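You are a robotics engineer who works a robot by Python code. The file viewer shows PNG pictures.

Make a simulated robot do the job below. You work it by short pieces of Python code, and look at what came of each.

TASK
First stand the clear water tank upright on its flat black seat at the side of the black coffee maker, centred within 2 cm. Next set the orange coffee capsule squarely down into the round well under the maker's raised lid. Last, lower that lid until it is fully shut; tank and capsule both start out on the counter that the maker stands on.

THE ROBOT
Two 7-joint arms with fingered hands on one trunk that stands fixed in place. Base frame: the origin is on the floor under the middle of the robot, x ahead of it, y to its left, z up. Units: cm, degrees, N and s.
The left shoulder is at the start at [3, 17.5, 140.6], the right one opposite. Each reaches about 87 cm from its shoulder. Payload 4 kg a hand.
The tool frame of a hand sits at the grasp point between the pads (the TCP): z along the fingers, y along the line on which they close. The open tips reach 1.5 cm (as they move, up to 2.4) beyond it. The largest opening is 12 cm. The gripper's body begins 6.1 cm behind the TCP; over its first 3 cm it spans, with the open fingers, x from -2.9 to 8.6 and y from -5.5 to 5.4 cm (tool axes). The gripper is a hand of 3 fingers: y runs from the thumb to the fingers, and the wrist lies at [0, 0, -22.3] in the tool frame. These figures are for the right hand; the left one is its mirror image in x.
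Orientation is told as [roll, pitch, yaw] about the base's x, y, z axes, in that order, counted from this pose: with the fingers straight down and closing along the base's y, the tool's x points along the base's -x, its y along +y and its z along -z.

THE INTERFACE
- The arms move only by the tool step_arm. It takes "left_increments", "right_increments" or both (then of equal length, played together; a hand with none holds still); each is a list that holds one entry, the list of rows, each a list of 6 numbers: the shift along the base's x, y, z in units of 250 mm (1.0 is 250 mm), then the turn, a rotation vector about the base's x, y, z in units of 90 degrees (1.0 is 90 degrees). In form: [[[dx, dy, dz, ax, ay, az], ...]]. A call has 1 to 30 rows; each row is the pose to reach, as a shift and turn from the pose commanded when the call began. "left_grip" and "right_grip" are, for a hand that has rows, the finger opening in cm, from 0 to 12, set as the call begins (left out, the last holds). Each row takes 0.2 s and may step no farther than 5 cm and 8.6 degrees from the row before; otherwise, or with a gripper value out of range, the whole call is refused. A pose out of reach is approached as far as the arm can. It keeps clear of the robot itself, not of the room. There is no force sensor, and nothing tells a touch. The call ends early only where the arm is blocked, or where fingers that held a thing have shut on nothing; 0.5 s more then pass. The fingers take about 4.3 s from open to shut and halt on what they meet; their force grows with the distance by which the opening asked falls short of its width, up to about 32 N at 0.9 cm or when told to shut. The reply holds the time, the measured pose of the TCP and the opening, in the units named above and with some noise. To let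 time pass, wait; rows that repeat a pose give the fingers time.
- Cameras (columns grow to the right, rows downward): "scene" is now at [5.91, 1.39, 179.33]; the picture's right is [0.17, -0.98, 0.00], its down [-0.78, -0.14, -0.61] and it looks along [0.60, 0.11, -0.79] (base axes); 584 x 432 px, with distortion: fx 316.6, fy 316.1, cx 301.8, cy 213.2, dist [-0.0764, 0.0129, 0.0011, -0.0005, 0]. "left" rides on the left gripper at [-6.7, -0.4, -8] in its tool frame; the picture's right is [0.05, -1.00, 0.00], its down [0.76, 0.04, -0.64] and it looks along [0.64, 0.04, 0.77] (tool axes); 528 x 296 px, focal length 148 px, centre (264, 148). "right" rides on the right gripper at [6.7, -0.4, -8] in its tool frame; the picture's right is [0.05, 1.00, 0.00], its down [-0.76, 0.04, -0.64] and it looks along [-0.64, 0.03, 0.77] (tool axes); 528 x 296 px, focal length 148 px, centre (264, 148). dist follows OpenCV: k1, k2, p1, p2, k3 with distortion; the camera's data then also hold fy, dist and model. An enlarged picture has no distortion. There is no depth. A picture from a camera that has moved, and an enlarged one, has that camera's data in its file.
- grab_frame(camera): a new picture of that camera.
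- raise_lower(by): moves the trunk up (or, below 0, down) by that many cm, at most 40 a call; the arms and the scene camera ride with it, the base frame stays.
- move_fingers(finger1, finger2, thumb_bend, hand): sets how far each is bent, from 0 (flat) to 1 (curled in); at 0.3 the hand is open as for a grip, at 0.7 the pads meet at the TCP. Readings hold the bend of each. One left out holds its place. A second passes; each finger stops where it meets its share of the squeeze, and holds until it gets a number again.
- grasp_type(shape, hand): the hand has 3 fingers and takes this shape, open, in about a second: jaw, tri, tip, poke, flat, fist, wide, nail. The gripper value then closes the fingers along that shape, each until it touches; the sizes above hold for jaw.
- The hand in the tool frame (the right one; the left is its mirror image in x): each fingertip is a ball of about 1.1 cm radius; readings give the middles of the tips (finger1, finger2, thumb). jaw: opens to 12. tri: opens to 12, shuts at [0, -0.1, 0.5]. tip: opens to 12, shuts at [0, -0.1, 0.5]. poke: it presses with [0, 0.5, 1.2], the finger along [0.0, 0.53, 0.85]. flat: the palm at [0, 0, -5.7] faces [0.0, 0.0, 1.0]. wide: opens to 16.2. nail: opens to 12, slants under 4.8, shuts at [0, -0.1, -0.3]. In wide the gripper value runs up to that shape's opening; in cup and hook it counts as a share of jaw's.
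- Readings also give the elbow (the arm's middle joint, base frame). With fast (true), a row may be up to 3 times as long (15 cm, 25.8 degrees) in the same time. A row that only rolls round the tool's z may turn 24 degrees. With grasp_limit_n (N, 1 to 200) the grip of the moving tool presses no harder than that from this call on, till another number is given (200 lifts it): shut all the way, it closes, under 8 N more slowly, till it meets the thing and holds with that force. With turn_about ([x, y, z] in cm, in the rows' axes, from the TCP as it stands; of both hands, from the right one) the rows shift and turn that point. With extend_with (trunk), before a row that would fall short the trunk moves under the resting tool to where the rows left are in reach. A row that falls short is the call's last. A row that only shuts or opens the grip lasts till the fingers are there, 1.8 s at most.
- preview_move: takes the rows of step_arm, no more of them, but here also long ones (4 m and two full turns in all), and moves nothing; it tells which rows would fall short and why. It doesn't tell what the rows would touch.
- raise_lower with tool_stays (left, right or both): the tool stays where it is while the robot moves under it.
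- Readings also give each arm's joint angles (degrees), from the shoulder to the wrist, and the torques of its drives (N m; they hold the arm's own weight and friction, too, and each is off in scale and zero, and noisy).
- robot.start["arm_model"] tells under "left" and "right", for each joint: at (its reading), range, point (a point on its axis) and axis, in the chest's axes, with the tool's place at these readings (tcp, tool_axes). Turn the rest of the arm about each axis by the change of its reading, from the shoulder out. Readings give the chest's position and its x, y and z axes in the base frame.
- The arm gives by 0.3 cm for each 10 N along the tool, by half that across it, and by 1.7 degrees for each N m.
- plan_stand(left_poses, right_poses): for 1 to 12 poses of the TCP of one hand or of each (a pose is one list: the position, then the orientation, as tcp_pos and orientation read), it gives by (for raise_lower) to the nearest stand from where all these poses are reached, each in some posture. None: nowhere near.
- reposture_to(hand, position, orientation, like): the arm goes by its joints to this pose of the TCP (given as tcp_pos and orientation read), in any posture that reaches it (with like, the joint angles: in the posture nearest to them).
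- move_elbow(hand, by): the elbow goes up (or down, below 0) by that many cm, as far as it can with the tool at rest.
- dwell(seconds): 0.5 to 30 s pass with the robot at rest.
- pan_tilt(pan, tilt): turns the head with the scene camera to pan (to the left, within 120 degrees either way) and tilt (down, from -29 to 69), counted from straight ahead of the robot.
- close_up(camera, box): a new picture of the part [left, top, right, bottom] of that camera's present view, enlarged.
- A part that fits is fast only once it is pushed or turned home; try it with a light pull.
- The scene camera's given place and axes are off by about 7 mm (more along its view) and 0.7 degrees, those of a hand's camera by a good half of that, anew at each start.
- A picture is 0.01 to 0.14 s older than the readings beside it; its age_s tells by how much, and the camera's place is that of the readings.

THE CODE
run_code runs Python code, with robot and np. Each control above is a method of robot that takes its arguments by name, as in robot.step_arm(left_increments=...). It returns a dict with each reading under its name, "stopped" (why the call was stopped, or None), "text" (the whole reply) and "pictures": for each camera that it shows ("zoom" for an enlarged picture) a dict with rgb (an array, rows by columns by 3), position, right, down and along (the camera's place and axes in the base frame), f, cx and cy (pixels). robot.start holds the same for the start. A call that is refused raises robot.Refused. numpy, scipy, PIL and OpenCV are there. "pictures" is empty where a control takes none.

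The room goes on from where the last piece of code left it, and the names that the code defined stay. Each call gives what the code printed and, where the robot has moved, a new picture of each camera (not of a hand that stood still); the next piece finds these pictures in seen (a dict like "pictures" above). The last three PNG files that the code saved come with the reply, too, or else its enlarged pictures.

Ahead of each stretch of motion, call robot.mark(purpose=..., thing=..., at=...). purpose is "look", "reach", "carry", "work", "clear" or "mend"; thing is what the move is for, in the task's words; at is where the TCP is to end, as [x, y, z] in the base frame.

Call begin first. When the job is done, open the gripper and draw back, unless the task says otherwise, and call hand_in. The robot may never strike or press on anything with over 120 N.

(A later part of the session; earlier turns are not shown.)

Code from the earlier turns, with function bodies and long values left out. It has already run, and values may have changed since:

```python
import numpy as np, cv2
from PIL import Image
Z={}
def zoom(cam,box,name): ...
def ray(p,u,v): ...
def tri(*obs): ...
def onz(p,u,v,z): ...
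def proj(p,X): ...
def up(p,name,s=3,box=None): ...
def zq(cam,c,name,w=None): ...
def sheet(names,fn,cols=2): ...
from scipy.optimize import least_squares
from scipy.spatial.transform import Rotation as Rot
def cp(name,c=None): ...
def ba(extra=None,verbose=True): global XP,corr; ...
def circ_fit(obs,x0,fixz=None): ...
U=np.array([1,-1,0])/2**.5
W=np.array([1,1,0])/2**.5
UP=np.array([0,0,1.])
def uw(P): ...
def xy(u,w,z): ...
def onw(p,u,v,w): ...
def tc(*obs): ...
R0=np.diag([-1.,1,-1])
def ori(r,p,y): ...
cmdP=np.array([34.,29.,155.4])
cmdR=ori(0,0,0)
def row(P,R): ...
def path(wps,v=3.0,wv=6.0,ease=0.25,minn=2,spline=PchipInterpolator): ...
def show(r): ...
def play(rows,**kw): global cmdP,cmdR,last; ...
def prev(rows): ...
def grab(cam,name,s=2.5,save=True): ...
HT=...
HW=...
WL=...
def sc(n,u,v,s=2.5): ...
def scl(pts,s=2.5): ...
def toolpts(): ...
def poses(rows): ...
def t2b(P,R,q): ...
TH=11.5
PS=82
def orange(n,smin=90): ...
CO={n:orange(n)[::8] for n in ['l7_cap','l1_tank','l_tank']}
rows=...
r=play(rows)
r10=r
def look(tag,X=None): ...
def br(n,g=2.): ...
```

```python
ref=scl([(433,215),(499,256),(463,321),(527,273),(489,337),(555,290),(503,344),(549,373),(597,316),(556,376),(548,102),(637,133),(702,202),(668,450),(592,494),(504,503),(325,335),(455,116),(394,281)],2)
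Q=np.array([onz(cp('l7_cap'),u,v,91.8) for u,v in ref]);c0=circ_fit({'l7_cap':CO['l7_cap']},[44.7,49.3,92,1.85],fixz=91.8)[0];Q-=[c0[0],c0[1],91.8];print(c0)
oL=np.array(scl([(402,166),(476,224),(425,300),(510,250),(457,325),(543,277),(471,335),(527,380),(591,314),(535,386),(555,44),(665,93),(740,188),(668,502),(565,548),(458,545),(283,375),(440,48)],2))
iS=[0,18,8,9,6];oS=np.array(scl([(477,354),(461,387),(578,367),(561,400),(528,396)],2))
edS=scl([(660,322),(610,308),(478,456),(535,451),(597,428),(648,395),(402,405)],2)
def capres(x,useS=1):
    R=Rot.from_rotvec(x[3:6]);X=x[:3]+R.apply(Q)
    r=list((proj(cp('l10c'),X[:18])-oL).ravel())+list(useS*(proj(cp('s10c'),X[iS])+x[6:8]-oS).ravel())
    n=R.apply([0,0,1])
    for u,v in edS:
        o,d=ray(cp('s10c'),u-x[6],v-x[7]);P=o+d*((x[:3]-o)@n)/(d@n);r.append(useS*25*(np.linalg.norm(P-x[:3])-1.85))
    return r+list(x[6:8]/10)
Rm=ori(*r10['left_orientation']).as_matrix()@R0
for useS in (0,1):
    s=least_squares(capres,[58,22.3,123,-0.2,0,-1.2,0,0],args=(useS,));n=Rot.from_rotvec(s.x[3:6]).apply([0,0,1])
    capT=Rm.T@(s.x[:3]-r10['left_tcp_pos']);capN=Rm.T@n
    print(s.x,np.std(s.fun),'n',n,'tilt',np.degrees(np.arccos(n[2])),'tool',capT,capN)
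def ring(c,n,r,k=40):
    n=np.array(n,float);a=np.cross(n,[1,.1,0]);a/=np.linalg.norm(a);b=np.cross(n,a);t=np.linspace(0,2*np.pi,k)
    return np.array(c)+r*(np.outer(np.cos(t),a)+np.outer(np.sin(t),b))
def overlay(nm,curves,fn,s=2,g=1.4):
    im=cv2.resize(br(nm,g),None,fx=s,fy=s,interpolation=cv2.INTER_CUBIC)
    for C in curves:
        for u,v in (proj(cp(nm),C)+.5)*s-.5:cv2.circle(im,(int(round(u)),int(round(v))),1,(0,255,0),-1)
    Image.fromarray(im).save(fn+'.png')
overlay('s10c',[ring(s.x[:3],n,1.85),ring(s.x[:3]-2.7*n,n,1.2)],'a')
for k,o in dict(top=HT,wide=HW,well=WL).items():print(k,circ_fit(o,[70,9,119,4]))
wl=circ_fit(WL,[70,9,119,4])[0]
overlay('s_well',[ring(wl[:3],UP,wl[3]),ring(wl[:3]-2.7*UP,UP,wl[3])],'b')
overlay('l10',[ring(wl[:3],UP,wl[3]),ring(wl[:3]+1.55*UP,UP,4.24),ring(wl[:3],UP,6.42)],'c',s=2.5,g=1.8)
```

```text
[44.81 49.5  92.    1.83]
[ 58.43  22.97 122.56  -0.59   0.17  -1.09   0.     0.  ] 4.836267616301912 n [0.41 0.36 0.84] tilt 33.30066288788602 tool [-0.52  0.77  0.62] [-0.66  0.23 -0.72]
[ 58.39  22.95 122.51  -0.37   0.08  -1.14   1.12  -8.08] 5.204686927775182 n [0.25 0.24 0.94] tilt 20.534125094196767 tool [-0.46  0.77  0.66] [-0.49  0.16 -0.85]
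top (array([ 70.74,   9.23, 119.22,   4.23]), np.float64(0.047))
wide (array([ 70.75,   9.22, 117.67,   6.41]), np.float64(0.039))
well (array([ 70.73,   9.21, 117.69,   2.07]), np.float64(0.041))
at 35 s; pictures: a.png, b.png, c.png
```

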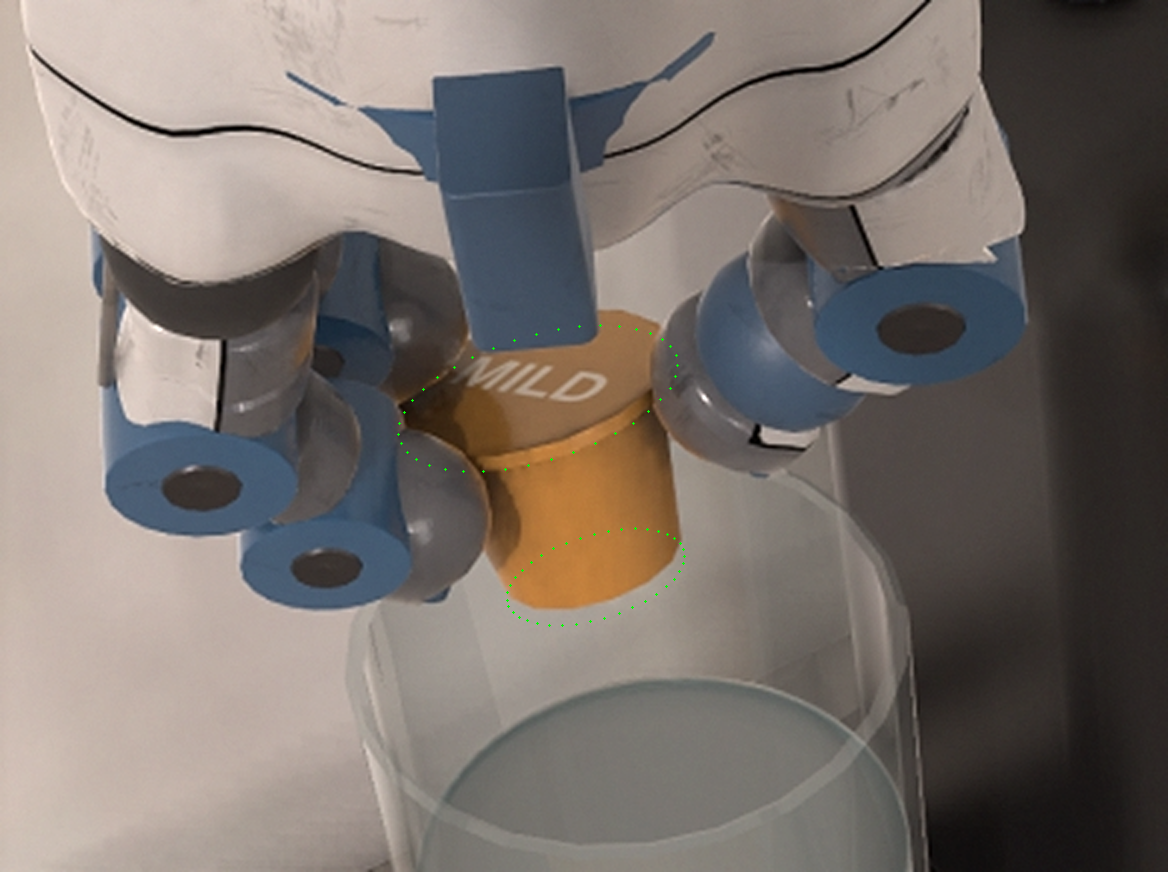

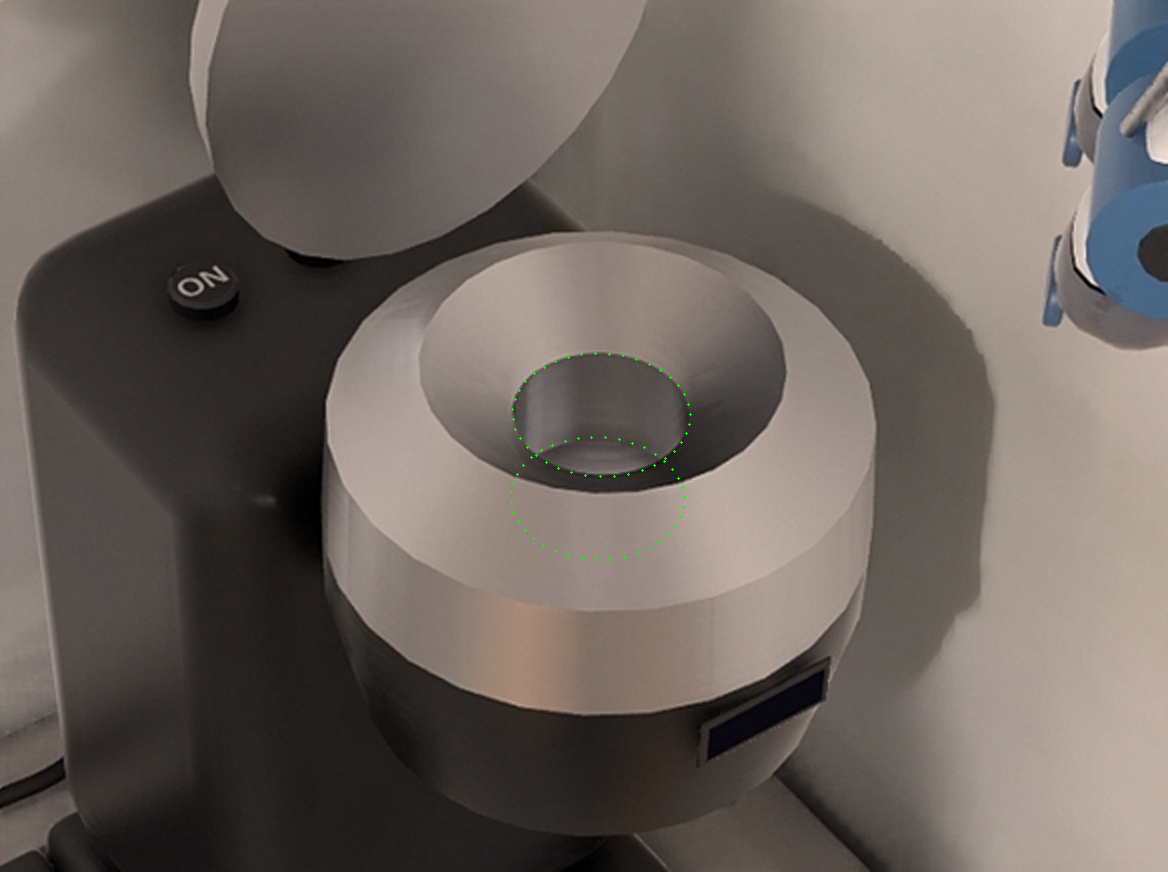

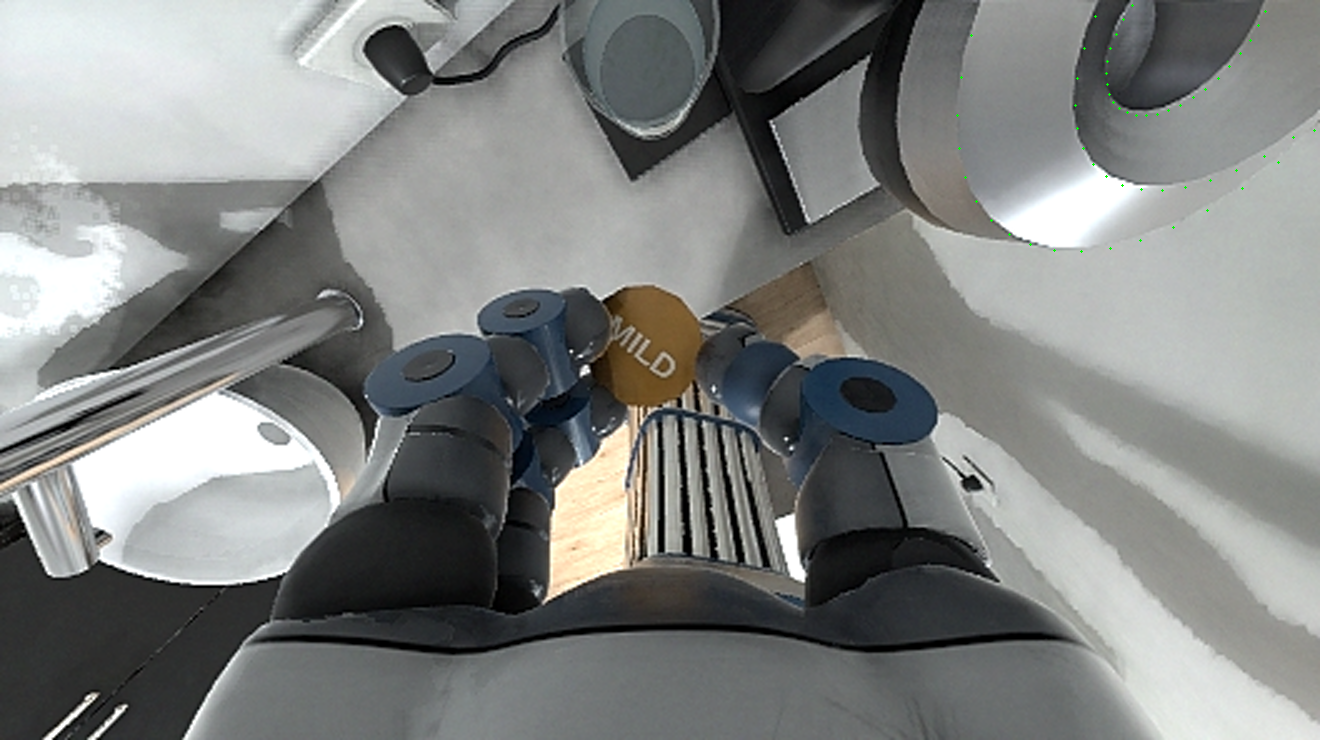

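```python
keep=[i for i in range(18) if i!=16]
def capres(x,useS=1):
    R=Rot.from_rotvec(x[3:6]);X=x[:3]+R.apply(Q)
    r=list((proj(cp('l10c'),X[keep])-oL[keep]).ravel())+list(useS*(proj(cp('s10c'),X[iS])+x[6:8]-oS).ravel())
    n=R.apply([0,0,1])
    for u,v in edS:
        o,d=ray(cp('s10c'),u-x[6],v-x[7]);P=o+d*((x[:3]-o)@n)/(d@n);r.append(useS*25*(np.linalg.norm(P-x[:3])-1.85))
    return r+list(x[6:8]/20)
for useS in (0,1):
    s=least_squares(capres,[58,22.3,123,-0.2,0,-1.2,0,0],args=(useS,),loss='soft_l1');n=Rot.from_rotvec(s.x[3:6]).apply([0,0,1])
    capT=Rm.T@(s.x[:3]-r10['left_tcp_pos']);capN=Rm.T@n
    print(s.x,np.std(s.fun),'n',n,'tilt',np.degrees(np.arccos(n[2])),'tool',capT,capN)
    D=np.array(r10['left_fingertips'])-capT;print('tip heights',D@capN,'radial',np.linalg.norm(D-np.outer(D@capN,capN),axis=1))
cap10=s.x.copy()
overlay('s10c',[ring(s.x[:3],n,1.85),ring(s.x[:3]-2.7*n,n,1.2)],'a')
tips=t2b(r10['left_tcp_pos'],ori(*r10['left_orientation']),r10['left_fingertips'])
def balls(nm,tips,r=1.1):
    o=cp(nm)['position'];return [ring(t,(t-o)/np.linalg.norm(t-o),r) for t in tips]
overlay('s10c',[ring(s.x[:3],n,1.85),ring(s.x[:3]-2.7*n,n,1.2)]+balls('s10c',tips),'a')
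overlay('l10z',[ring(s.x[:3],n,1.85),ring(s.x[:3]-2.7*n,n,1.2)]+balls('l10z',tips),'b',g=2)
```

```text
[ 58.45  22.98 122.57  -0.32   0.12  -1.19   0.     0.  ] 0.650779181555173 n [0.26 0.18 0.95] tilt 18.218798351631428 tool [-0.54  0.77  0.62] [-0.48  0.1  -0.87]
tip heights [ 0.84 -0.55 -0.28] radial [1.73 2.43 2.86]
[ 58.45  22.98 122.56  -0.36   0.06  -1.18   1.74  -5.08] 1.643197503813304 n [0.24 0.25 0.94] tilt 19.904229387064387 tool [-0.53  0.77  0.62] [-0.48  0.17 -0.86]
tip heights [ 0.96 -0.44 -0.47] radial [1.67 2.45 2.83]
at 35 s; pictures: a.png, b.png
```

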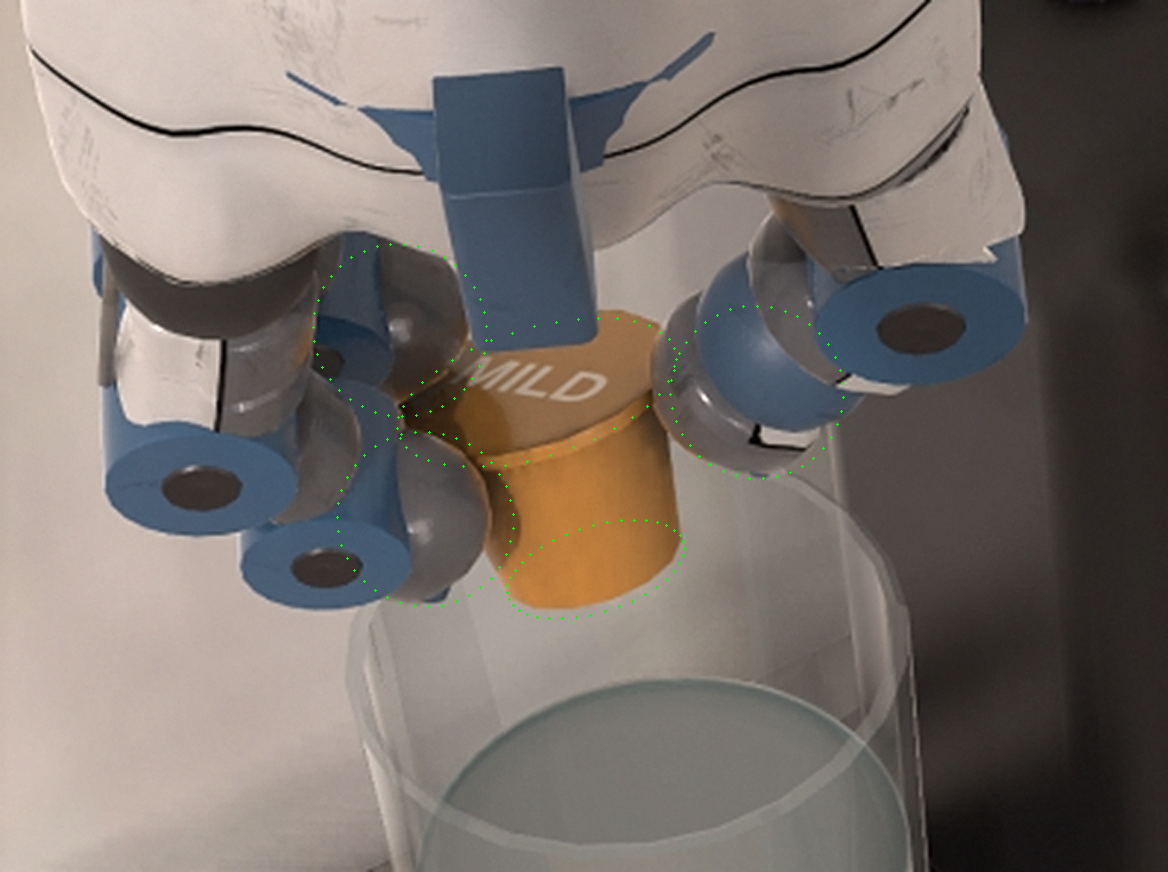

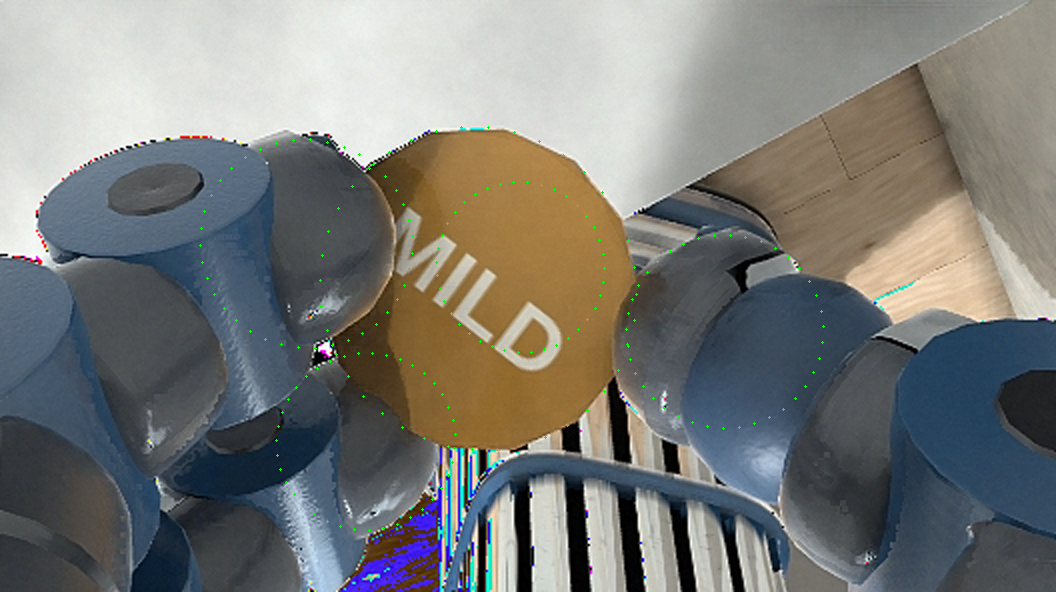

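```python
LF={'s_lid':[(183,270),(190,310),(215,343),(252,353),(300,339),(350,300),(390,240),(408,180),(400,135),(368,110),(330,102),(235,165),(203,212)],
'r_lid':[(170,135),(180,90),(215,50),(260,26),(305,20),(345,29),(372,50),(180,185),(215,220),(265,232),(330,214)],
'l1_hinge':scl([(258,385),(262,404),(285,400),(330,370),(420,297),(560,160),(710,0),(300,305),(400,155),(513,0)],2)}
def curve_res(nm,C,pts):
    p=proj(cp(nm),C);return [np.min(np.linalg.norm(p-q,axis=1)) for q in np.array(pts)]
def lidn(a):a=np.radians(a);return np.sin(a)*W+np.cos(a)*UP
def lres(x):
    C=ring(xy(*x[:3]),lidn(x[3]),x[4],2000);return sum([curve_res(nm,C,p) for nm,p in LF.items()],[])
sl=least_squares(lres,[43.5,63.3,124.5,88,6],loss='soft_l1');print('lid',sl.x,np.mean(sl.fun),'well',uw(wl[:3]))
for t in (1,1.2,1.4,1.6,1.8):
  for dr in (0,.3,.6):
    C=ring(xy(*sl.x[:3])+t*lidn(sl.x[3]),lidn(sl.x[3]),sl.x[4]-dr,2000)
    print(t,dr,np.round(curve_res('l1_hinge',C,scl([(213,275),(235,190),(290,0)],2))+curve_res('s_lid',C,[(175,255),(182,215),(205,172),(235,140)]),1))
capN=np.array([-0.48,0.14,-0.866]);capN/=np.linalg.norm(capN)
def upright(psi):
    f=lambda a:(ori(a[0],a[1],0).as_matrix()@R0@capN)[:2]
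    a=least_squares(f,[0,-20]).x;return ori(a[0],a[1],psi)
def tcp_for(top,R):return np.array(top)-R.as_matrix()@R0@capT
for psi in (10,0,-10,-20):
    R=upright(psi);P=tcp_for([70.7,9.2,120.2],R);H=t2b(P,R,toolpts());print(psi,R.as_euler('xyz',degrees=True),P,'max w',(H@W).max(),'max u',(H@U).max())
```

```text
lid [ 43.54  63.11 124.69  90.16   6.32] 1.2805171859005944 well [ 43.5   56.52 117.69]
1 0 [ 5.7 16.1 44.2  4.   1.6  1.8  3.6]
1 0.3 [11.1 20.1 47.5  1.5  3.5  3.1  1.4]
1 0.6 [17.9 24.4 50.8  7.   8.5  8.   6.4]
1.2 0 [ 1.9  8.  35.2  6.6  4.7  5.2  7. ]
1.2 0.3 [ 3.8 12.1 38.6  1.1  0.4  0.3  2. ]
1.2 0.6 [11.3 16.5 42.   4.5  5.5  4.6  3. ]
1.4 0 [ 9.4  0.2 26.2  9.1  7.8  8.5 10.4]
1.4 0.3 [ 3.3  4.1 29.7  3.5  2.7  3.6  5.3]
1.4 0.6 [ 5.1  8.7 33.2  2.1  2.4  1.3  0.3]
1.6 0 [16.8  8.2 17.3 11.6 10.9 11.9 13.7]
1.6 0.3 [10.3  3.8 20.9  6.   5.7  7.   8.7]
1.6 0.6 [ 0.1  1.  24.5  0.4  0.6  2.1  3.7]
1.8 0 [13.4 16.2  8.4 14.  13.9 15.2 17.1]
1.8 0.3 [ 8.2 11.7 12.1  8.4  8.8 10.3 12.1]
1.8 0.6 [ 0.8  6.7 15.8  2.7  3.6  5.4  7. ]
10 [  9.18 -28.69  10.  ] [ 70.16   8.23 120.37] max w 61.55311541605907 max u 51.076205598176266
0 [  9.18 -28.69   0.  ] [ 70.     8.34 120.37] max w 62.26904915305985 max u 50.31019845699416
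-10 [  9.18 -28.69 -10.  ] [ 69.86   8.47 120.37] max w 62.809627371675425 max u 49.33687392046809
-20 [  9.18 -28.69 -20.  ] [ 69.74   8.63 120.37] max w 63.15842487627892 max u 48.83208674850247
at 35 s; pictures: none, as the robot has not moved
```

```python
Rw=upright(15)
rows=path([((65,14,124.3),ori(6,-23,16)),(tcp_for([70.7,9.2,123.2],Rw),Rw)],v=2.2,wv=3.5,ease=0.35)
H=np.vstack([t2b(P,R,toolpts()) for P,R in poses(rows)]);m=(H@U>36)&(H[:,2]<135);print(len(rows),(H[m]@W).max())
assert (H[m]@W).max()<62.3 and 'every row' in robot.preview_move(left_increments=[rows.tolist()])['text']
robot.mark(purpose="carry",thing="orange coffee capsule",at=tcp_for([70.7,9.2,120.2],Rw).round(1).tolist())
r=play(rows);r11=r
look('11');zq('left',(259,139),'l11c',w=100);up(br('l11c'),'b',2);zq('left',(259,142),'l11w',w=200);up(br('l11w'),'c',2.5)
```

```text
14 61.395552954831764
stopped None
clock 38.6
left_tcp_pos [70.13, 8.18, 123.26]
left_orientation [8.9, -28.4, 15.1]
left_width 2.4
left_bend [0.61, 0.62, 0.63]
left_fingertips [[-1.47, 2.44, 0.35], [1.44, 2.27, 0.32], [-0.03, -2.04, 0.35]]
left_joint angles [-25.1, 68.4, -23.6, 55.8, -27.5, 45.9, 139.1]
left_joint torques [-4.97, -25.33, -0.69, -6.07, -0.55, -0.25, 0.01]
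left_elbow [32.45, 8.93, 153.23]
chest position [0.09, -0.02, 140.49]
at 39 s; pictures: scene, left, a.png, b.png, c.png
```

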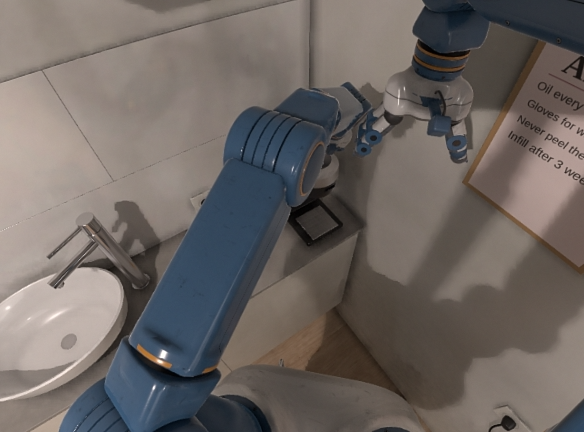

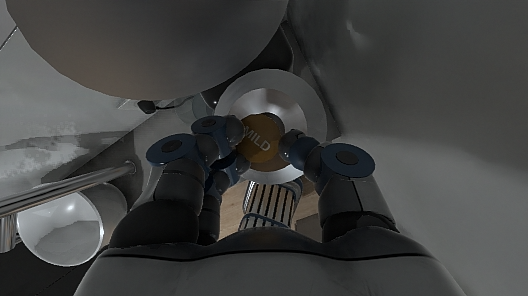

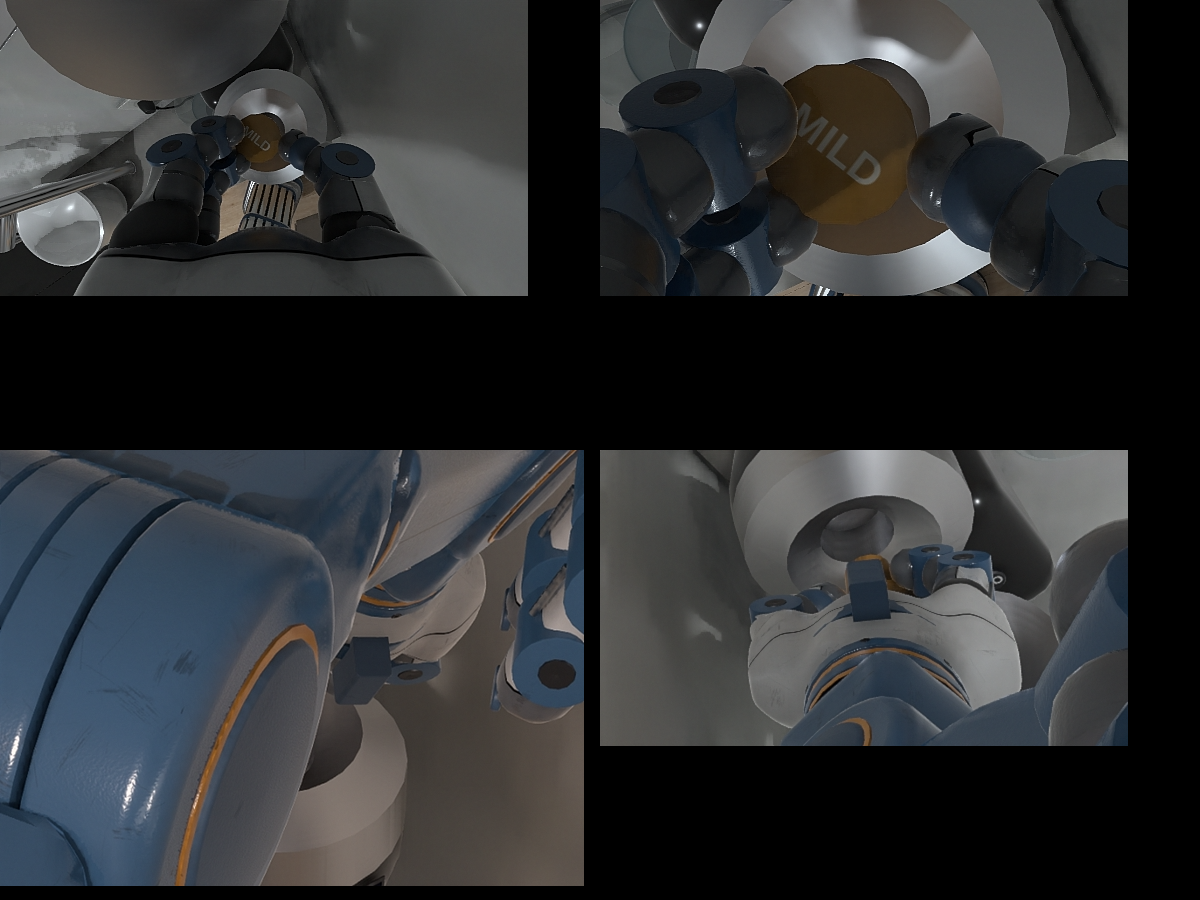

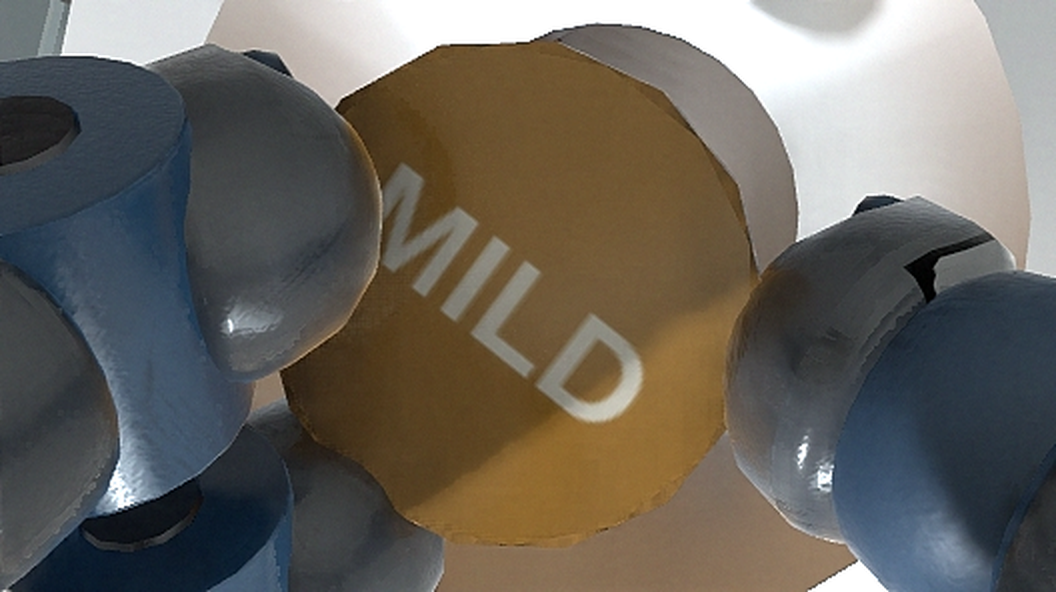

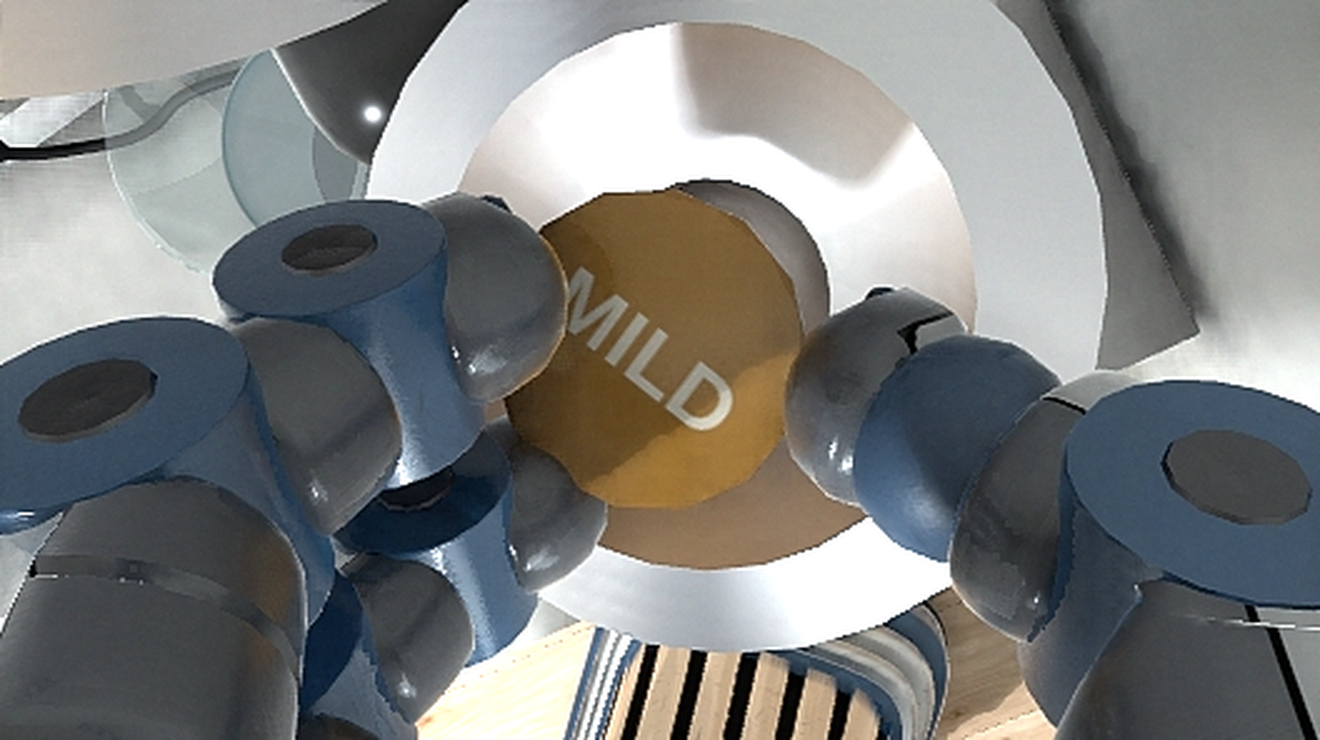

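```python
ht={'l11w':scl([(462,188),(530,88),(610,37),(700,22),(800,40),(880,85),(945,175),(977,290),(860,521),(790,556),(710,570),(640,560)])}
hw={'l11w':scl([(370,180),(400,90),(465,3),(997,3),(1065,100),(1102,220),(1100,360),(930,595),(800,642),(700,651),(600,627)])}
wi={'l11c':scl([(545,35),(610,24),(680,37),(740,80),(780,135),(798,210)],2)}
for z in (-.3,0,.3):
    print(z,circ_fit(ht,[70,9,119,4],fixz=119.22+z),circ_fit(hw,[70,9,119,4],fixz=117.68+z),circ_fit(wi,[70,9,119,2],fixz=117.68+z))
R11=ori(*r11['left_orientation']);ct=t2b(r11['left_tcp_pos'],R11,[capT])[0];cn=R11.as_matrix()@R0@capN;print(ct,cn,ct-2.7*cn)
print('cap direct',circ_fit({'l11c':scl([(555,43),(665,92),(740,186),(668,500),(568,547),(458,545),(283,372),(441,46),(340,101)],2)},[70,9,123,2],fixz=ct[2]))
print({k:r11[k] for k in r11 if k.startswith('right')})
zq('right',proj(cp('r11'),[70.7,9.2,120])[0],'r11c',w=60)
overlay('r11c',[ring(ct,cn,1.85),ring(ct-2.7*cn,cn,1.2),ring(wl[:3],UP,wl[3])],'a')
prev(path([(cmdP+[0,0,-3],cmdR)]))
```

```text
-0.3 (array([ 70.78,   9.2 , 118.93,   4.26]), np.float64(0.024)) (array([ 70.81,   9.22, 257.39,   6.47]), np.float64(0.03)) (array([ 70.77,   9.21, 257.37,   2.06]), np.float64(0.007))
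0 (array([ 70.82,   9.16, 118.46,   4.17]), np.float64(0.024)) (array([ 70.84,   9.19, 118.87,   6.35]), np.float64(0.029)) (array([ 70.81,   9.17, 123.24,   2.03]), np.float64(0.007))
0.3 (array([ 70.86,   9.12, 118.98,   4.09]), np.float64(0.023)) (array([ 70.88,   9.15, 119.  ,   6.23]), np.float64(0.029)) (array([ 70.85,   9.14, 119.  ,   1.99]), np.float64(0.007))
[ 70.59   9.19 123.08] [0.   0.01 1.  ] [ 70.58   9.18 120.38]
cap direct (array([ 70.7 ,   9.06, 264.82,   1.87]), np.float64(0.019))
{'right_tcp_pos': [44.04, -7.82, 148.11], 'right_orientation': [0.0, 0.0, 0.0], 'right_width': 12.0, 'right_shape': 'jaw', 'right_bend': [0.3, 0.3, 0.3], 'right_fingertips': [[1.46, 6.99, 0.53], [-1.54, 6.99, 0.44], [-0.07, -7.25, 0.29]], 'right_joint angles': [-22.8, 20.0, 3.0, 86.7, -19.2, 82.7, -60.2], 'right_joint torques': [-2.77, -10.67, 3.75, -6.51, 0.11, -0.04, -0.02], 'right_elbow': [16.49, -22.25, 171.0]}
2 every row is in reach
left fingertips at the last pose, as now bent (base frame): [[70.9, 10.9, 121.1], [68.4, 10.1, 119.6], [71.0, 6.4, 119.8]]
at 39 s; pictures: scene, a.png
```

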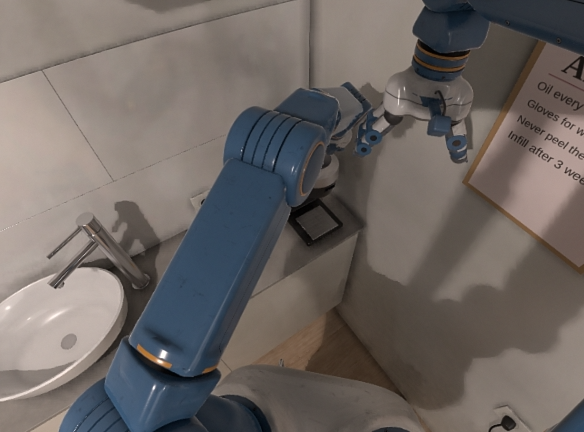

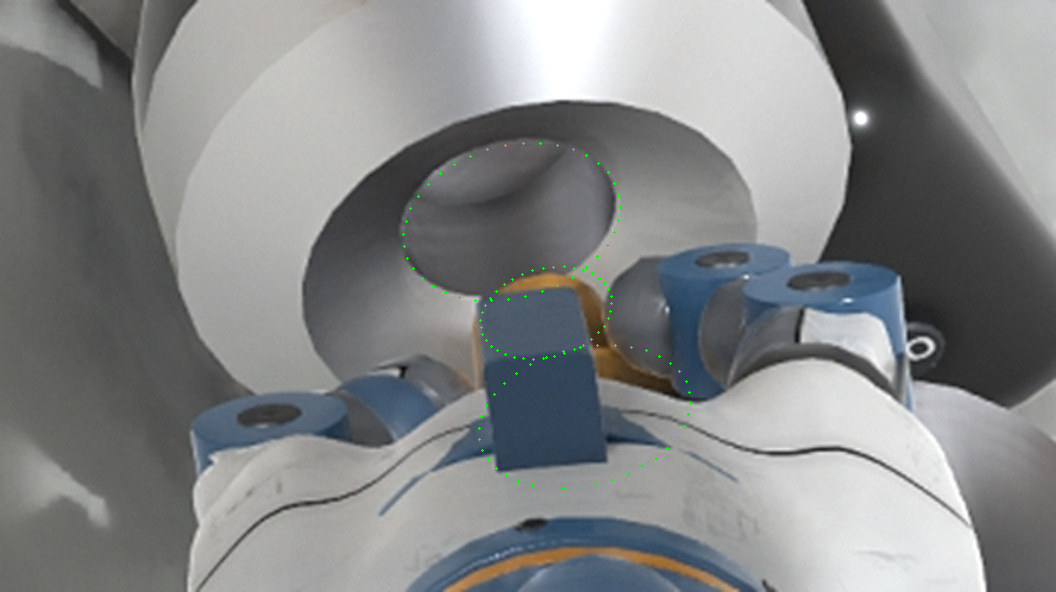

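```python
tgt=cmdP+[0.05,0.12,-3.25]
robot.mark(purpose="carry",thing="orange coffee capsule",at=tgt.round(1).tolist())
r=play(path([(cmdP+[0.05,0.12,-1.5],cmdR),(tgt,cmdR)],v=0.8,ease=0.35));r12=r
zq('left',(259,139),'l12c',w=100);zq('left',(259,142),'l12w',w=200);up(br('l12w'),'c',2.5)
zq('right',proj(cp('r11'),[70.7,9.2,120])[0],'r12c',w=60);up(br('r12c',1.5),'a',2)
```

```text
stopped None
clock 40.3
left_tcp_pos [70.24, 8.35, 120.1]
left_orientation [8.9, -28.4, 15.2]
left_width 2.35
left_bend [0.61, 0.62, 0.63]
left_fingertips [[-1.47, 2.44, 0.35], [1.44, 2.27, 0.32], [-0.03, -2.04, 0.35]]
left_joint angles [-24.2, 71.5, -24.3, 55.9, -27.5, 42.7, 140.5]
left_joint torques [-5.79, -26.51, -1.41, -5.59, -0.62, -0.36, 0.07]
left_elbow [33.21, 8.7, 151.74]
chest position [0.1, -0.01, 140.49]
at 40 s; pictures: scene, left, c.png, a.png
```

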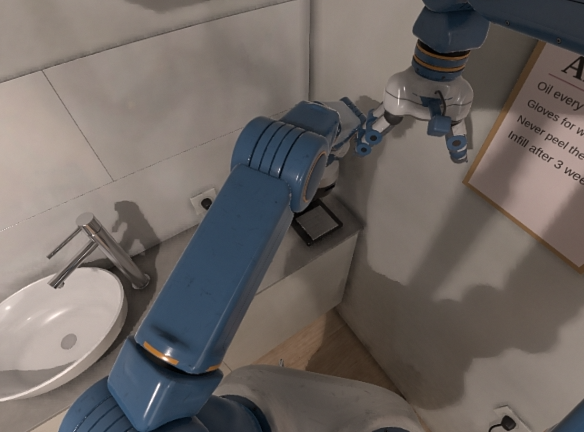

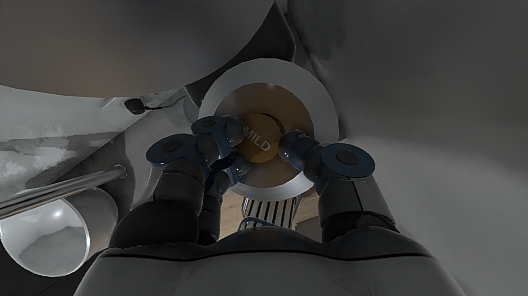

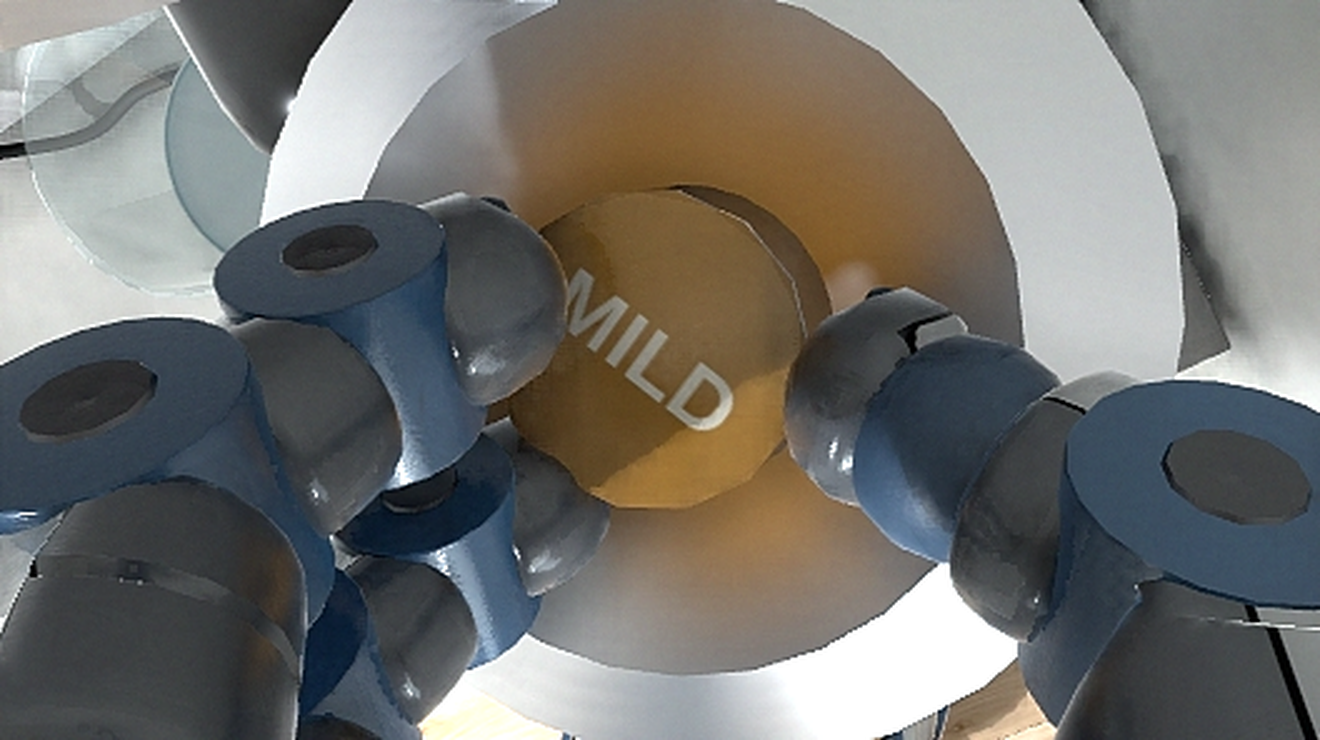

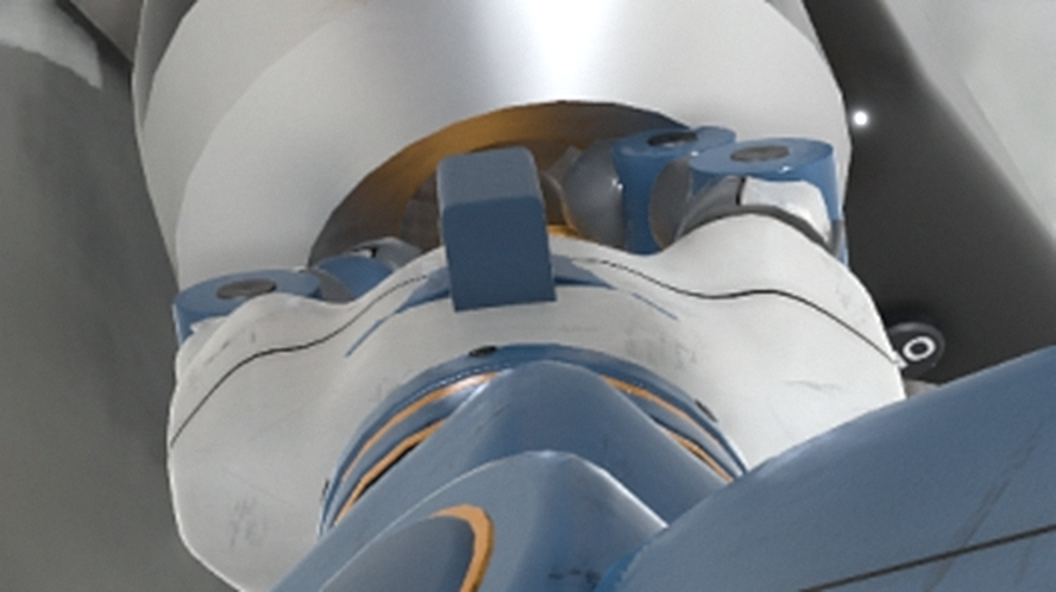

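```python
ht={'l12w':scl([(365,195),(425,90),(555,5),(790,3),(880,50),(985,175),(1018,275),(930,568),(850,630),(760,666),(670,672),(545,645)])}
f=circ_fit(ht,[70,9,119,4],fixz=119.05)[0];c=circ_fit({'l12c':scl([(555,43),(665,92),(740,186),(668,500),(568,547),(458,545),(283,372),(441,46),(340,101)],2)},[70,9,123,2],fixz=120.0)[0];print(f,c)
assert np.hypot(*(f-c)[:2])<0.25
robot.mark(purpose="clear",thing="orange coffee capsule",at=cmdP.round(1).tolist())
r=robot.move_fingers(finger1=0.55,finger2=0.56,thumb_bend=0.595,hand='left');last=r;show(r)
zq('left',(259,142),'l13w',w=200);up(br('l13w'),'c',2.5)
zq('right',proj(cp('r11'),[70.7,9.2,120])[0],'r13c',w=60);up(br('r13c',1.5),'a',2)
```

```text
[ 70.66   9.32 119.     4.24] [ 70.77   9.32 123.     1.83]
stopped None
clock 41.5
left_tcp_pos [70.24, 8.34, 120.14]
left_orientation [9.0, -28.4, 15.1]
left_width 4.27
left_bend [0.58, 0.59, 0.6]
left_fingertips [[-1.53, 2.84, 0.39], [1.51, 2.81, 0.42], [0.02, -2.71, 0.33]]
left_joint angles [-24.3, 71.5, -24.3, 55.9, -27.5, 42.7, 140.5]
left_joint torques [-5.39, -25.71, -0.92, -5.69, -0.54, -0.26, 0.03]
left_elbow [33.21, 8.7, 151.74]
chest position [0.09, -0.01, 140.49]
at 41 s; pictures: scene, left, c.png, a.png
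```

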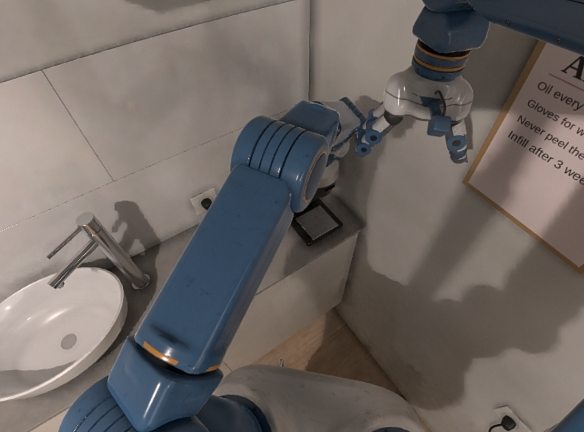

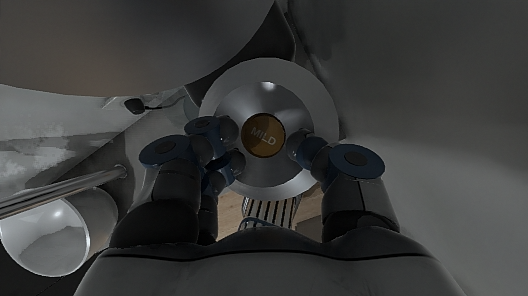

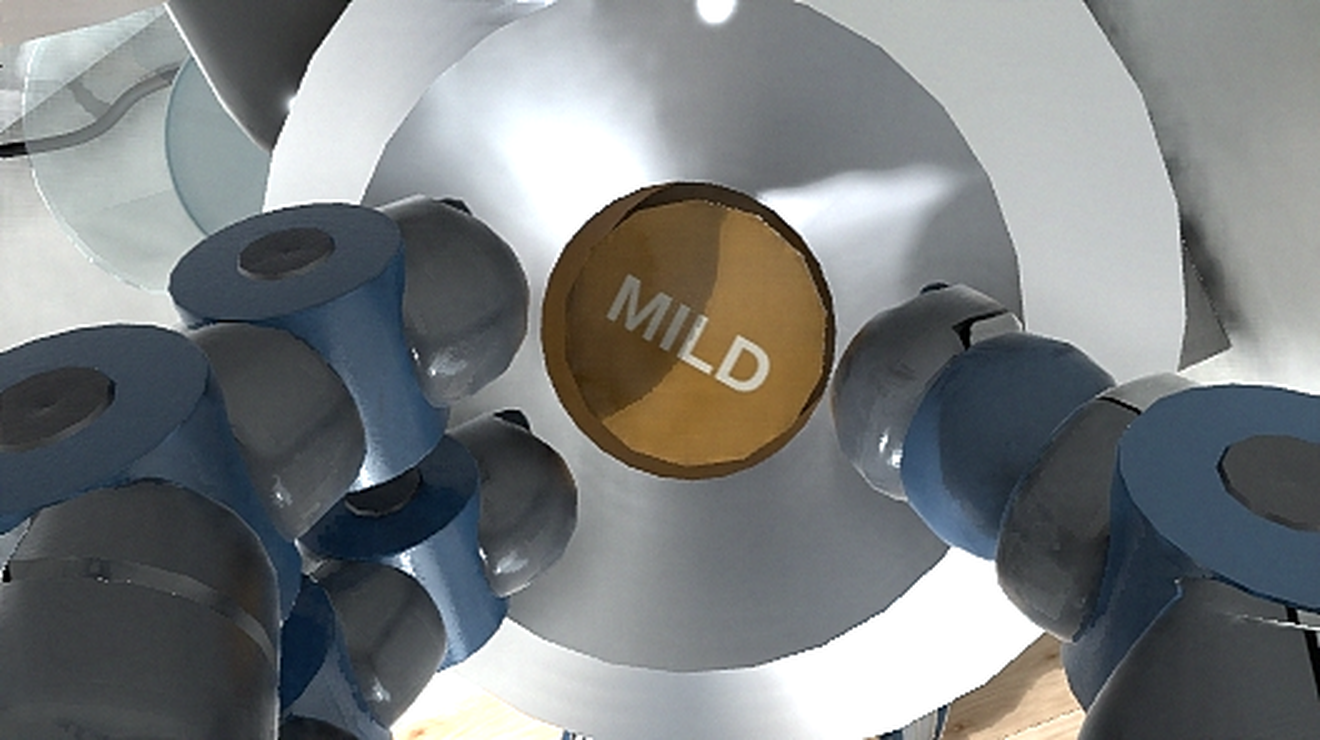

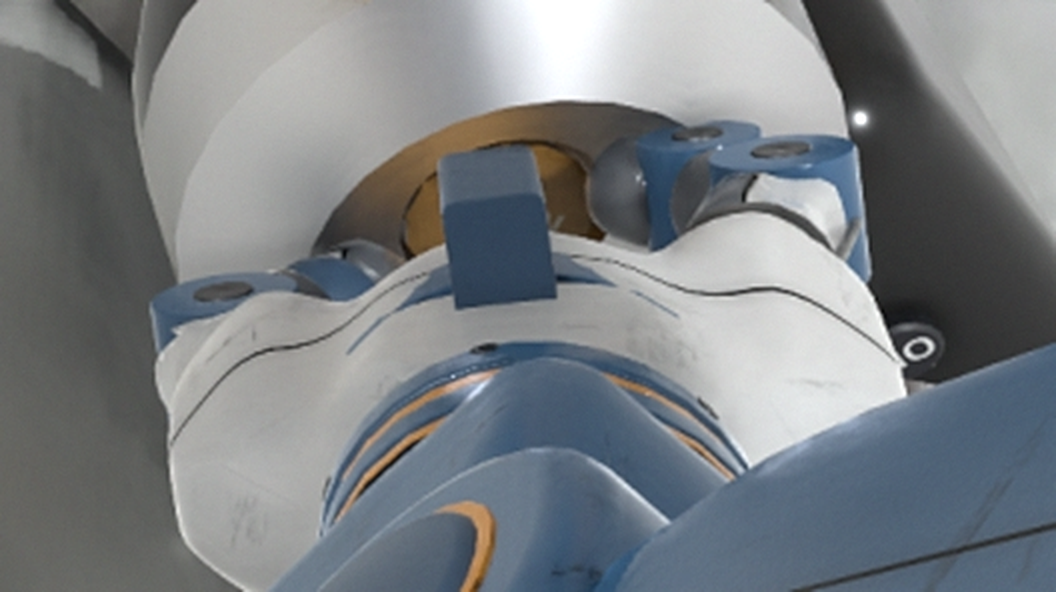

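```python
print('capsule',circ_fit({'l13w':scl([(566,310),(575,275),(610,228),(660,202),(720,202),(775,228),(815,275),(828,335),(812,395),(775,442),(715,464),(660,463),(605,435),(572,385)])},[70,9,117,2],fixz=117.45))
HW_,HZ_=62.5,118.6
def lidframe(a):
    a=np.radians(a);return xy(43.5,HW_,HZ_),-np.cos(a)*W+np.sin(a)*UP,np.sin(a)*W+np.cos(a)*UP
def lidpts(a,dome=0.0):
    o,er,en=lidframe(a);c=o+6.0*er+0.6*en;P=[]
    for rr in np.linspace(0,6.32,22):P.append(ring(c,en,rr,120))
    for t in np.linspace(0,1,6):P.append(ring(c+1.6*t*en,en,6.32-.6*t,120))
    for rr in np.linspace(0,5.7,22):P.append(ring(c+(1.6+dome*(1-(rr/5.7)**2))*en,en,rr,120))
    P.append(np.array([o+u*U+rr*er+h*en for u in np.linspace(-1.75,1.75,12) for rr in np.linspace(12,14.3,9) for h in (.65,1.0,1.35)]))
    return np.vstack(P)
headP=np.vstack([ring([70.73,9.22,z],UP,rr,120) for z,rr in [(119.1,4.23),(118.6,4.95),(118.1,5.7),(117.55,6.42),(116.5,6.42),(115.5,6.42),(114.4,6.42),(118.6,3.5),(118.1,2.8),(117.55,2.07)]])
from scipy.spatial import cKDTree
def handsph(yt=2.9):
    S=[]
    for x in (-1.5,1.5):
        S+=[(x,yt,.4,1.1),(x,yt+1.3,-.8,1.5),(x,5.7,-3.4,1.8),(x,4.2,-6.8,1.8)]
    S+=[(0,-yt,.3,1.15),(0,-yt-1.2,-.9,1.25),(0,-5.7,-3.2,2.0),(0,-4,-6.8,1.9)]
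    for y in (-2.7,0,2.7):S+=[(0,y,-8.9,3.2)]
    S+=[(-7,-.4,-8.6,2.2),(4,0,-7,1.8),(0,0,-14,4),(0,0,-21,6)]
    return np.array(S)
def clear(P,R,tree,yt=2.9):
    S=handsph(yt);d=tree.query(t2b(P,R,S[:,:3]))[0]-S[:,3];return d
def Rl(phi,th=35):return Rot.from_rotvec(np.radians(phi)*U)*ori(0,-th,-45)
print(uw(cmdP),Rl(15).as_euler('xyz',degrees=True))
from scipy.spatial.transform import Slerp
def mix(A,B,t):return Slerp([0,1],Rot.concatenate([A,B]))(t)
wB=[(cmdP+[-.4,-.3,4],cmdR),(xy(41.5,55.3,132),mix(cmdR,Rl(15),.5)),(xy(39.5,58.2,136),mix(cmdR,Rl(15),.85)),(xy(39.3,62.5,136),Rl(15))]
rows=path(wB,v=2.4,wv=6,ease=0.28)
tree=cKDTree(np.vstack([lidpts(90,1.0),headP]))
print([(round(float(clear(P,R,tree).min()),1),int(clear(P,R,tree).argmin())) for P,R in poses(rows)])
prev([row(*a) for a in wB+[(xy(43.5,63.5,130),Rl(15)),(xy(43.5,55,127.5),Rl(32)),(xy(43.5,49.5,120.3),Rl(50)),(xy(39,44,126),Rl(50))]])
```

```text
capsule (array([ 70.68,   9.2 , 115.95,   1.87]), np.float64(0.022))
[ 43.83  55.58 120.12] [ 18.11 -33.64 -55.27]
[(-0.3, 8), (0.2, 8), (1.2, 8), (2.7, 8), (4.0, 1), (3.9, 1), (3.7, 1), (3.6, 1), (3.4, 1), (3.2, 1), (3.2, 1), (3.5, 0), (3.7, 0), (3.9, 0), (3.6, 0), (3.4, 0), (3.4, 0), (3.5, 0), (3.4, 8)]
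8 every row is in reach
left fingertips at the last pose, as now bent (base frame): [[60.7, 3.6, 128.6], [59.9, 6.2, 127.4], [57.7, 2.4, 123.8]]
at 41 s; pictures: scene
```

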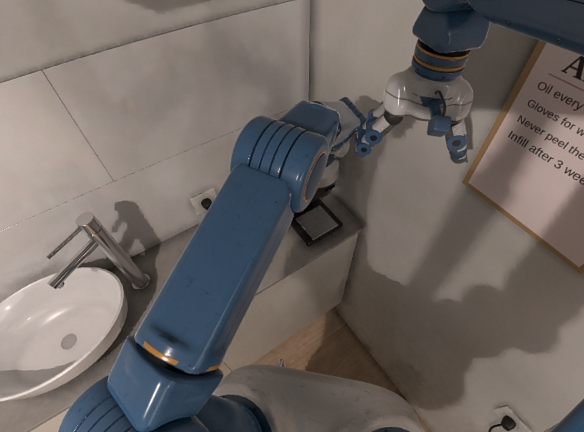

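```python
robot.mark(purpose="reach",thing="coffee maker's lid",at=xy(43.5,63.5,130).round(1).tolist())
r=play(rows);r14=r
grab('left','l14',save=False);up(br('l14',1.7),'b',2.5)
zq('scene',(300,125),'s14');zq('scene',(315,165),'s14w');zq('right',(312,152),'r14w');zq('right',(325,183),'r14');sheet(['s14','s14w','r14','r14w'],'a')
```

```text
stopped None
clock 45.6
left_tcp_pos [72.09, 16.36, 135.98]
left_orientation [18.2, -33.8, -55.5]
left_width 4.8
left_bend [0.55, 0.56, 0.59]
left_fingertips [[-1.5, 3.27, 0.51], [1.49, 3.1, 0.43], [0.04, -2.93, 0.3]]
left_joint angles [10.0, 47.2, 19.8, 63.3, -25.3, 38.9, 48.6]
left_joint torques [-5.01, -24.81, 4.6, -5.11, 0.06, -0.85, -0.01]
left_elbow [29.63, 27.76, 158.37]
chest position [0.11, 0.0, 140.52]
at 46 s; pictures: scene, left, b.png, a.png
```

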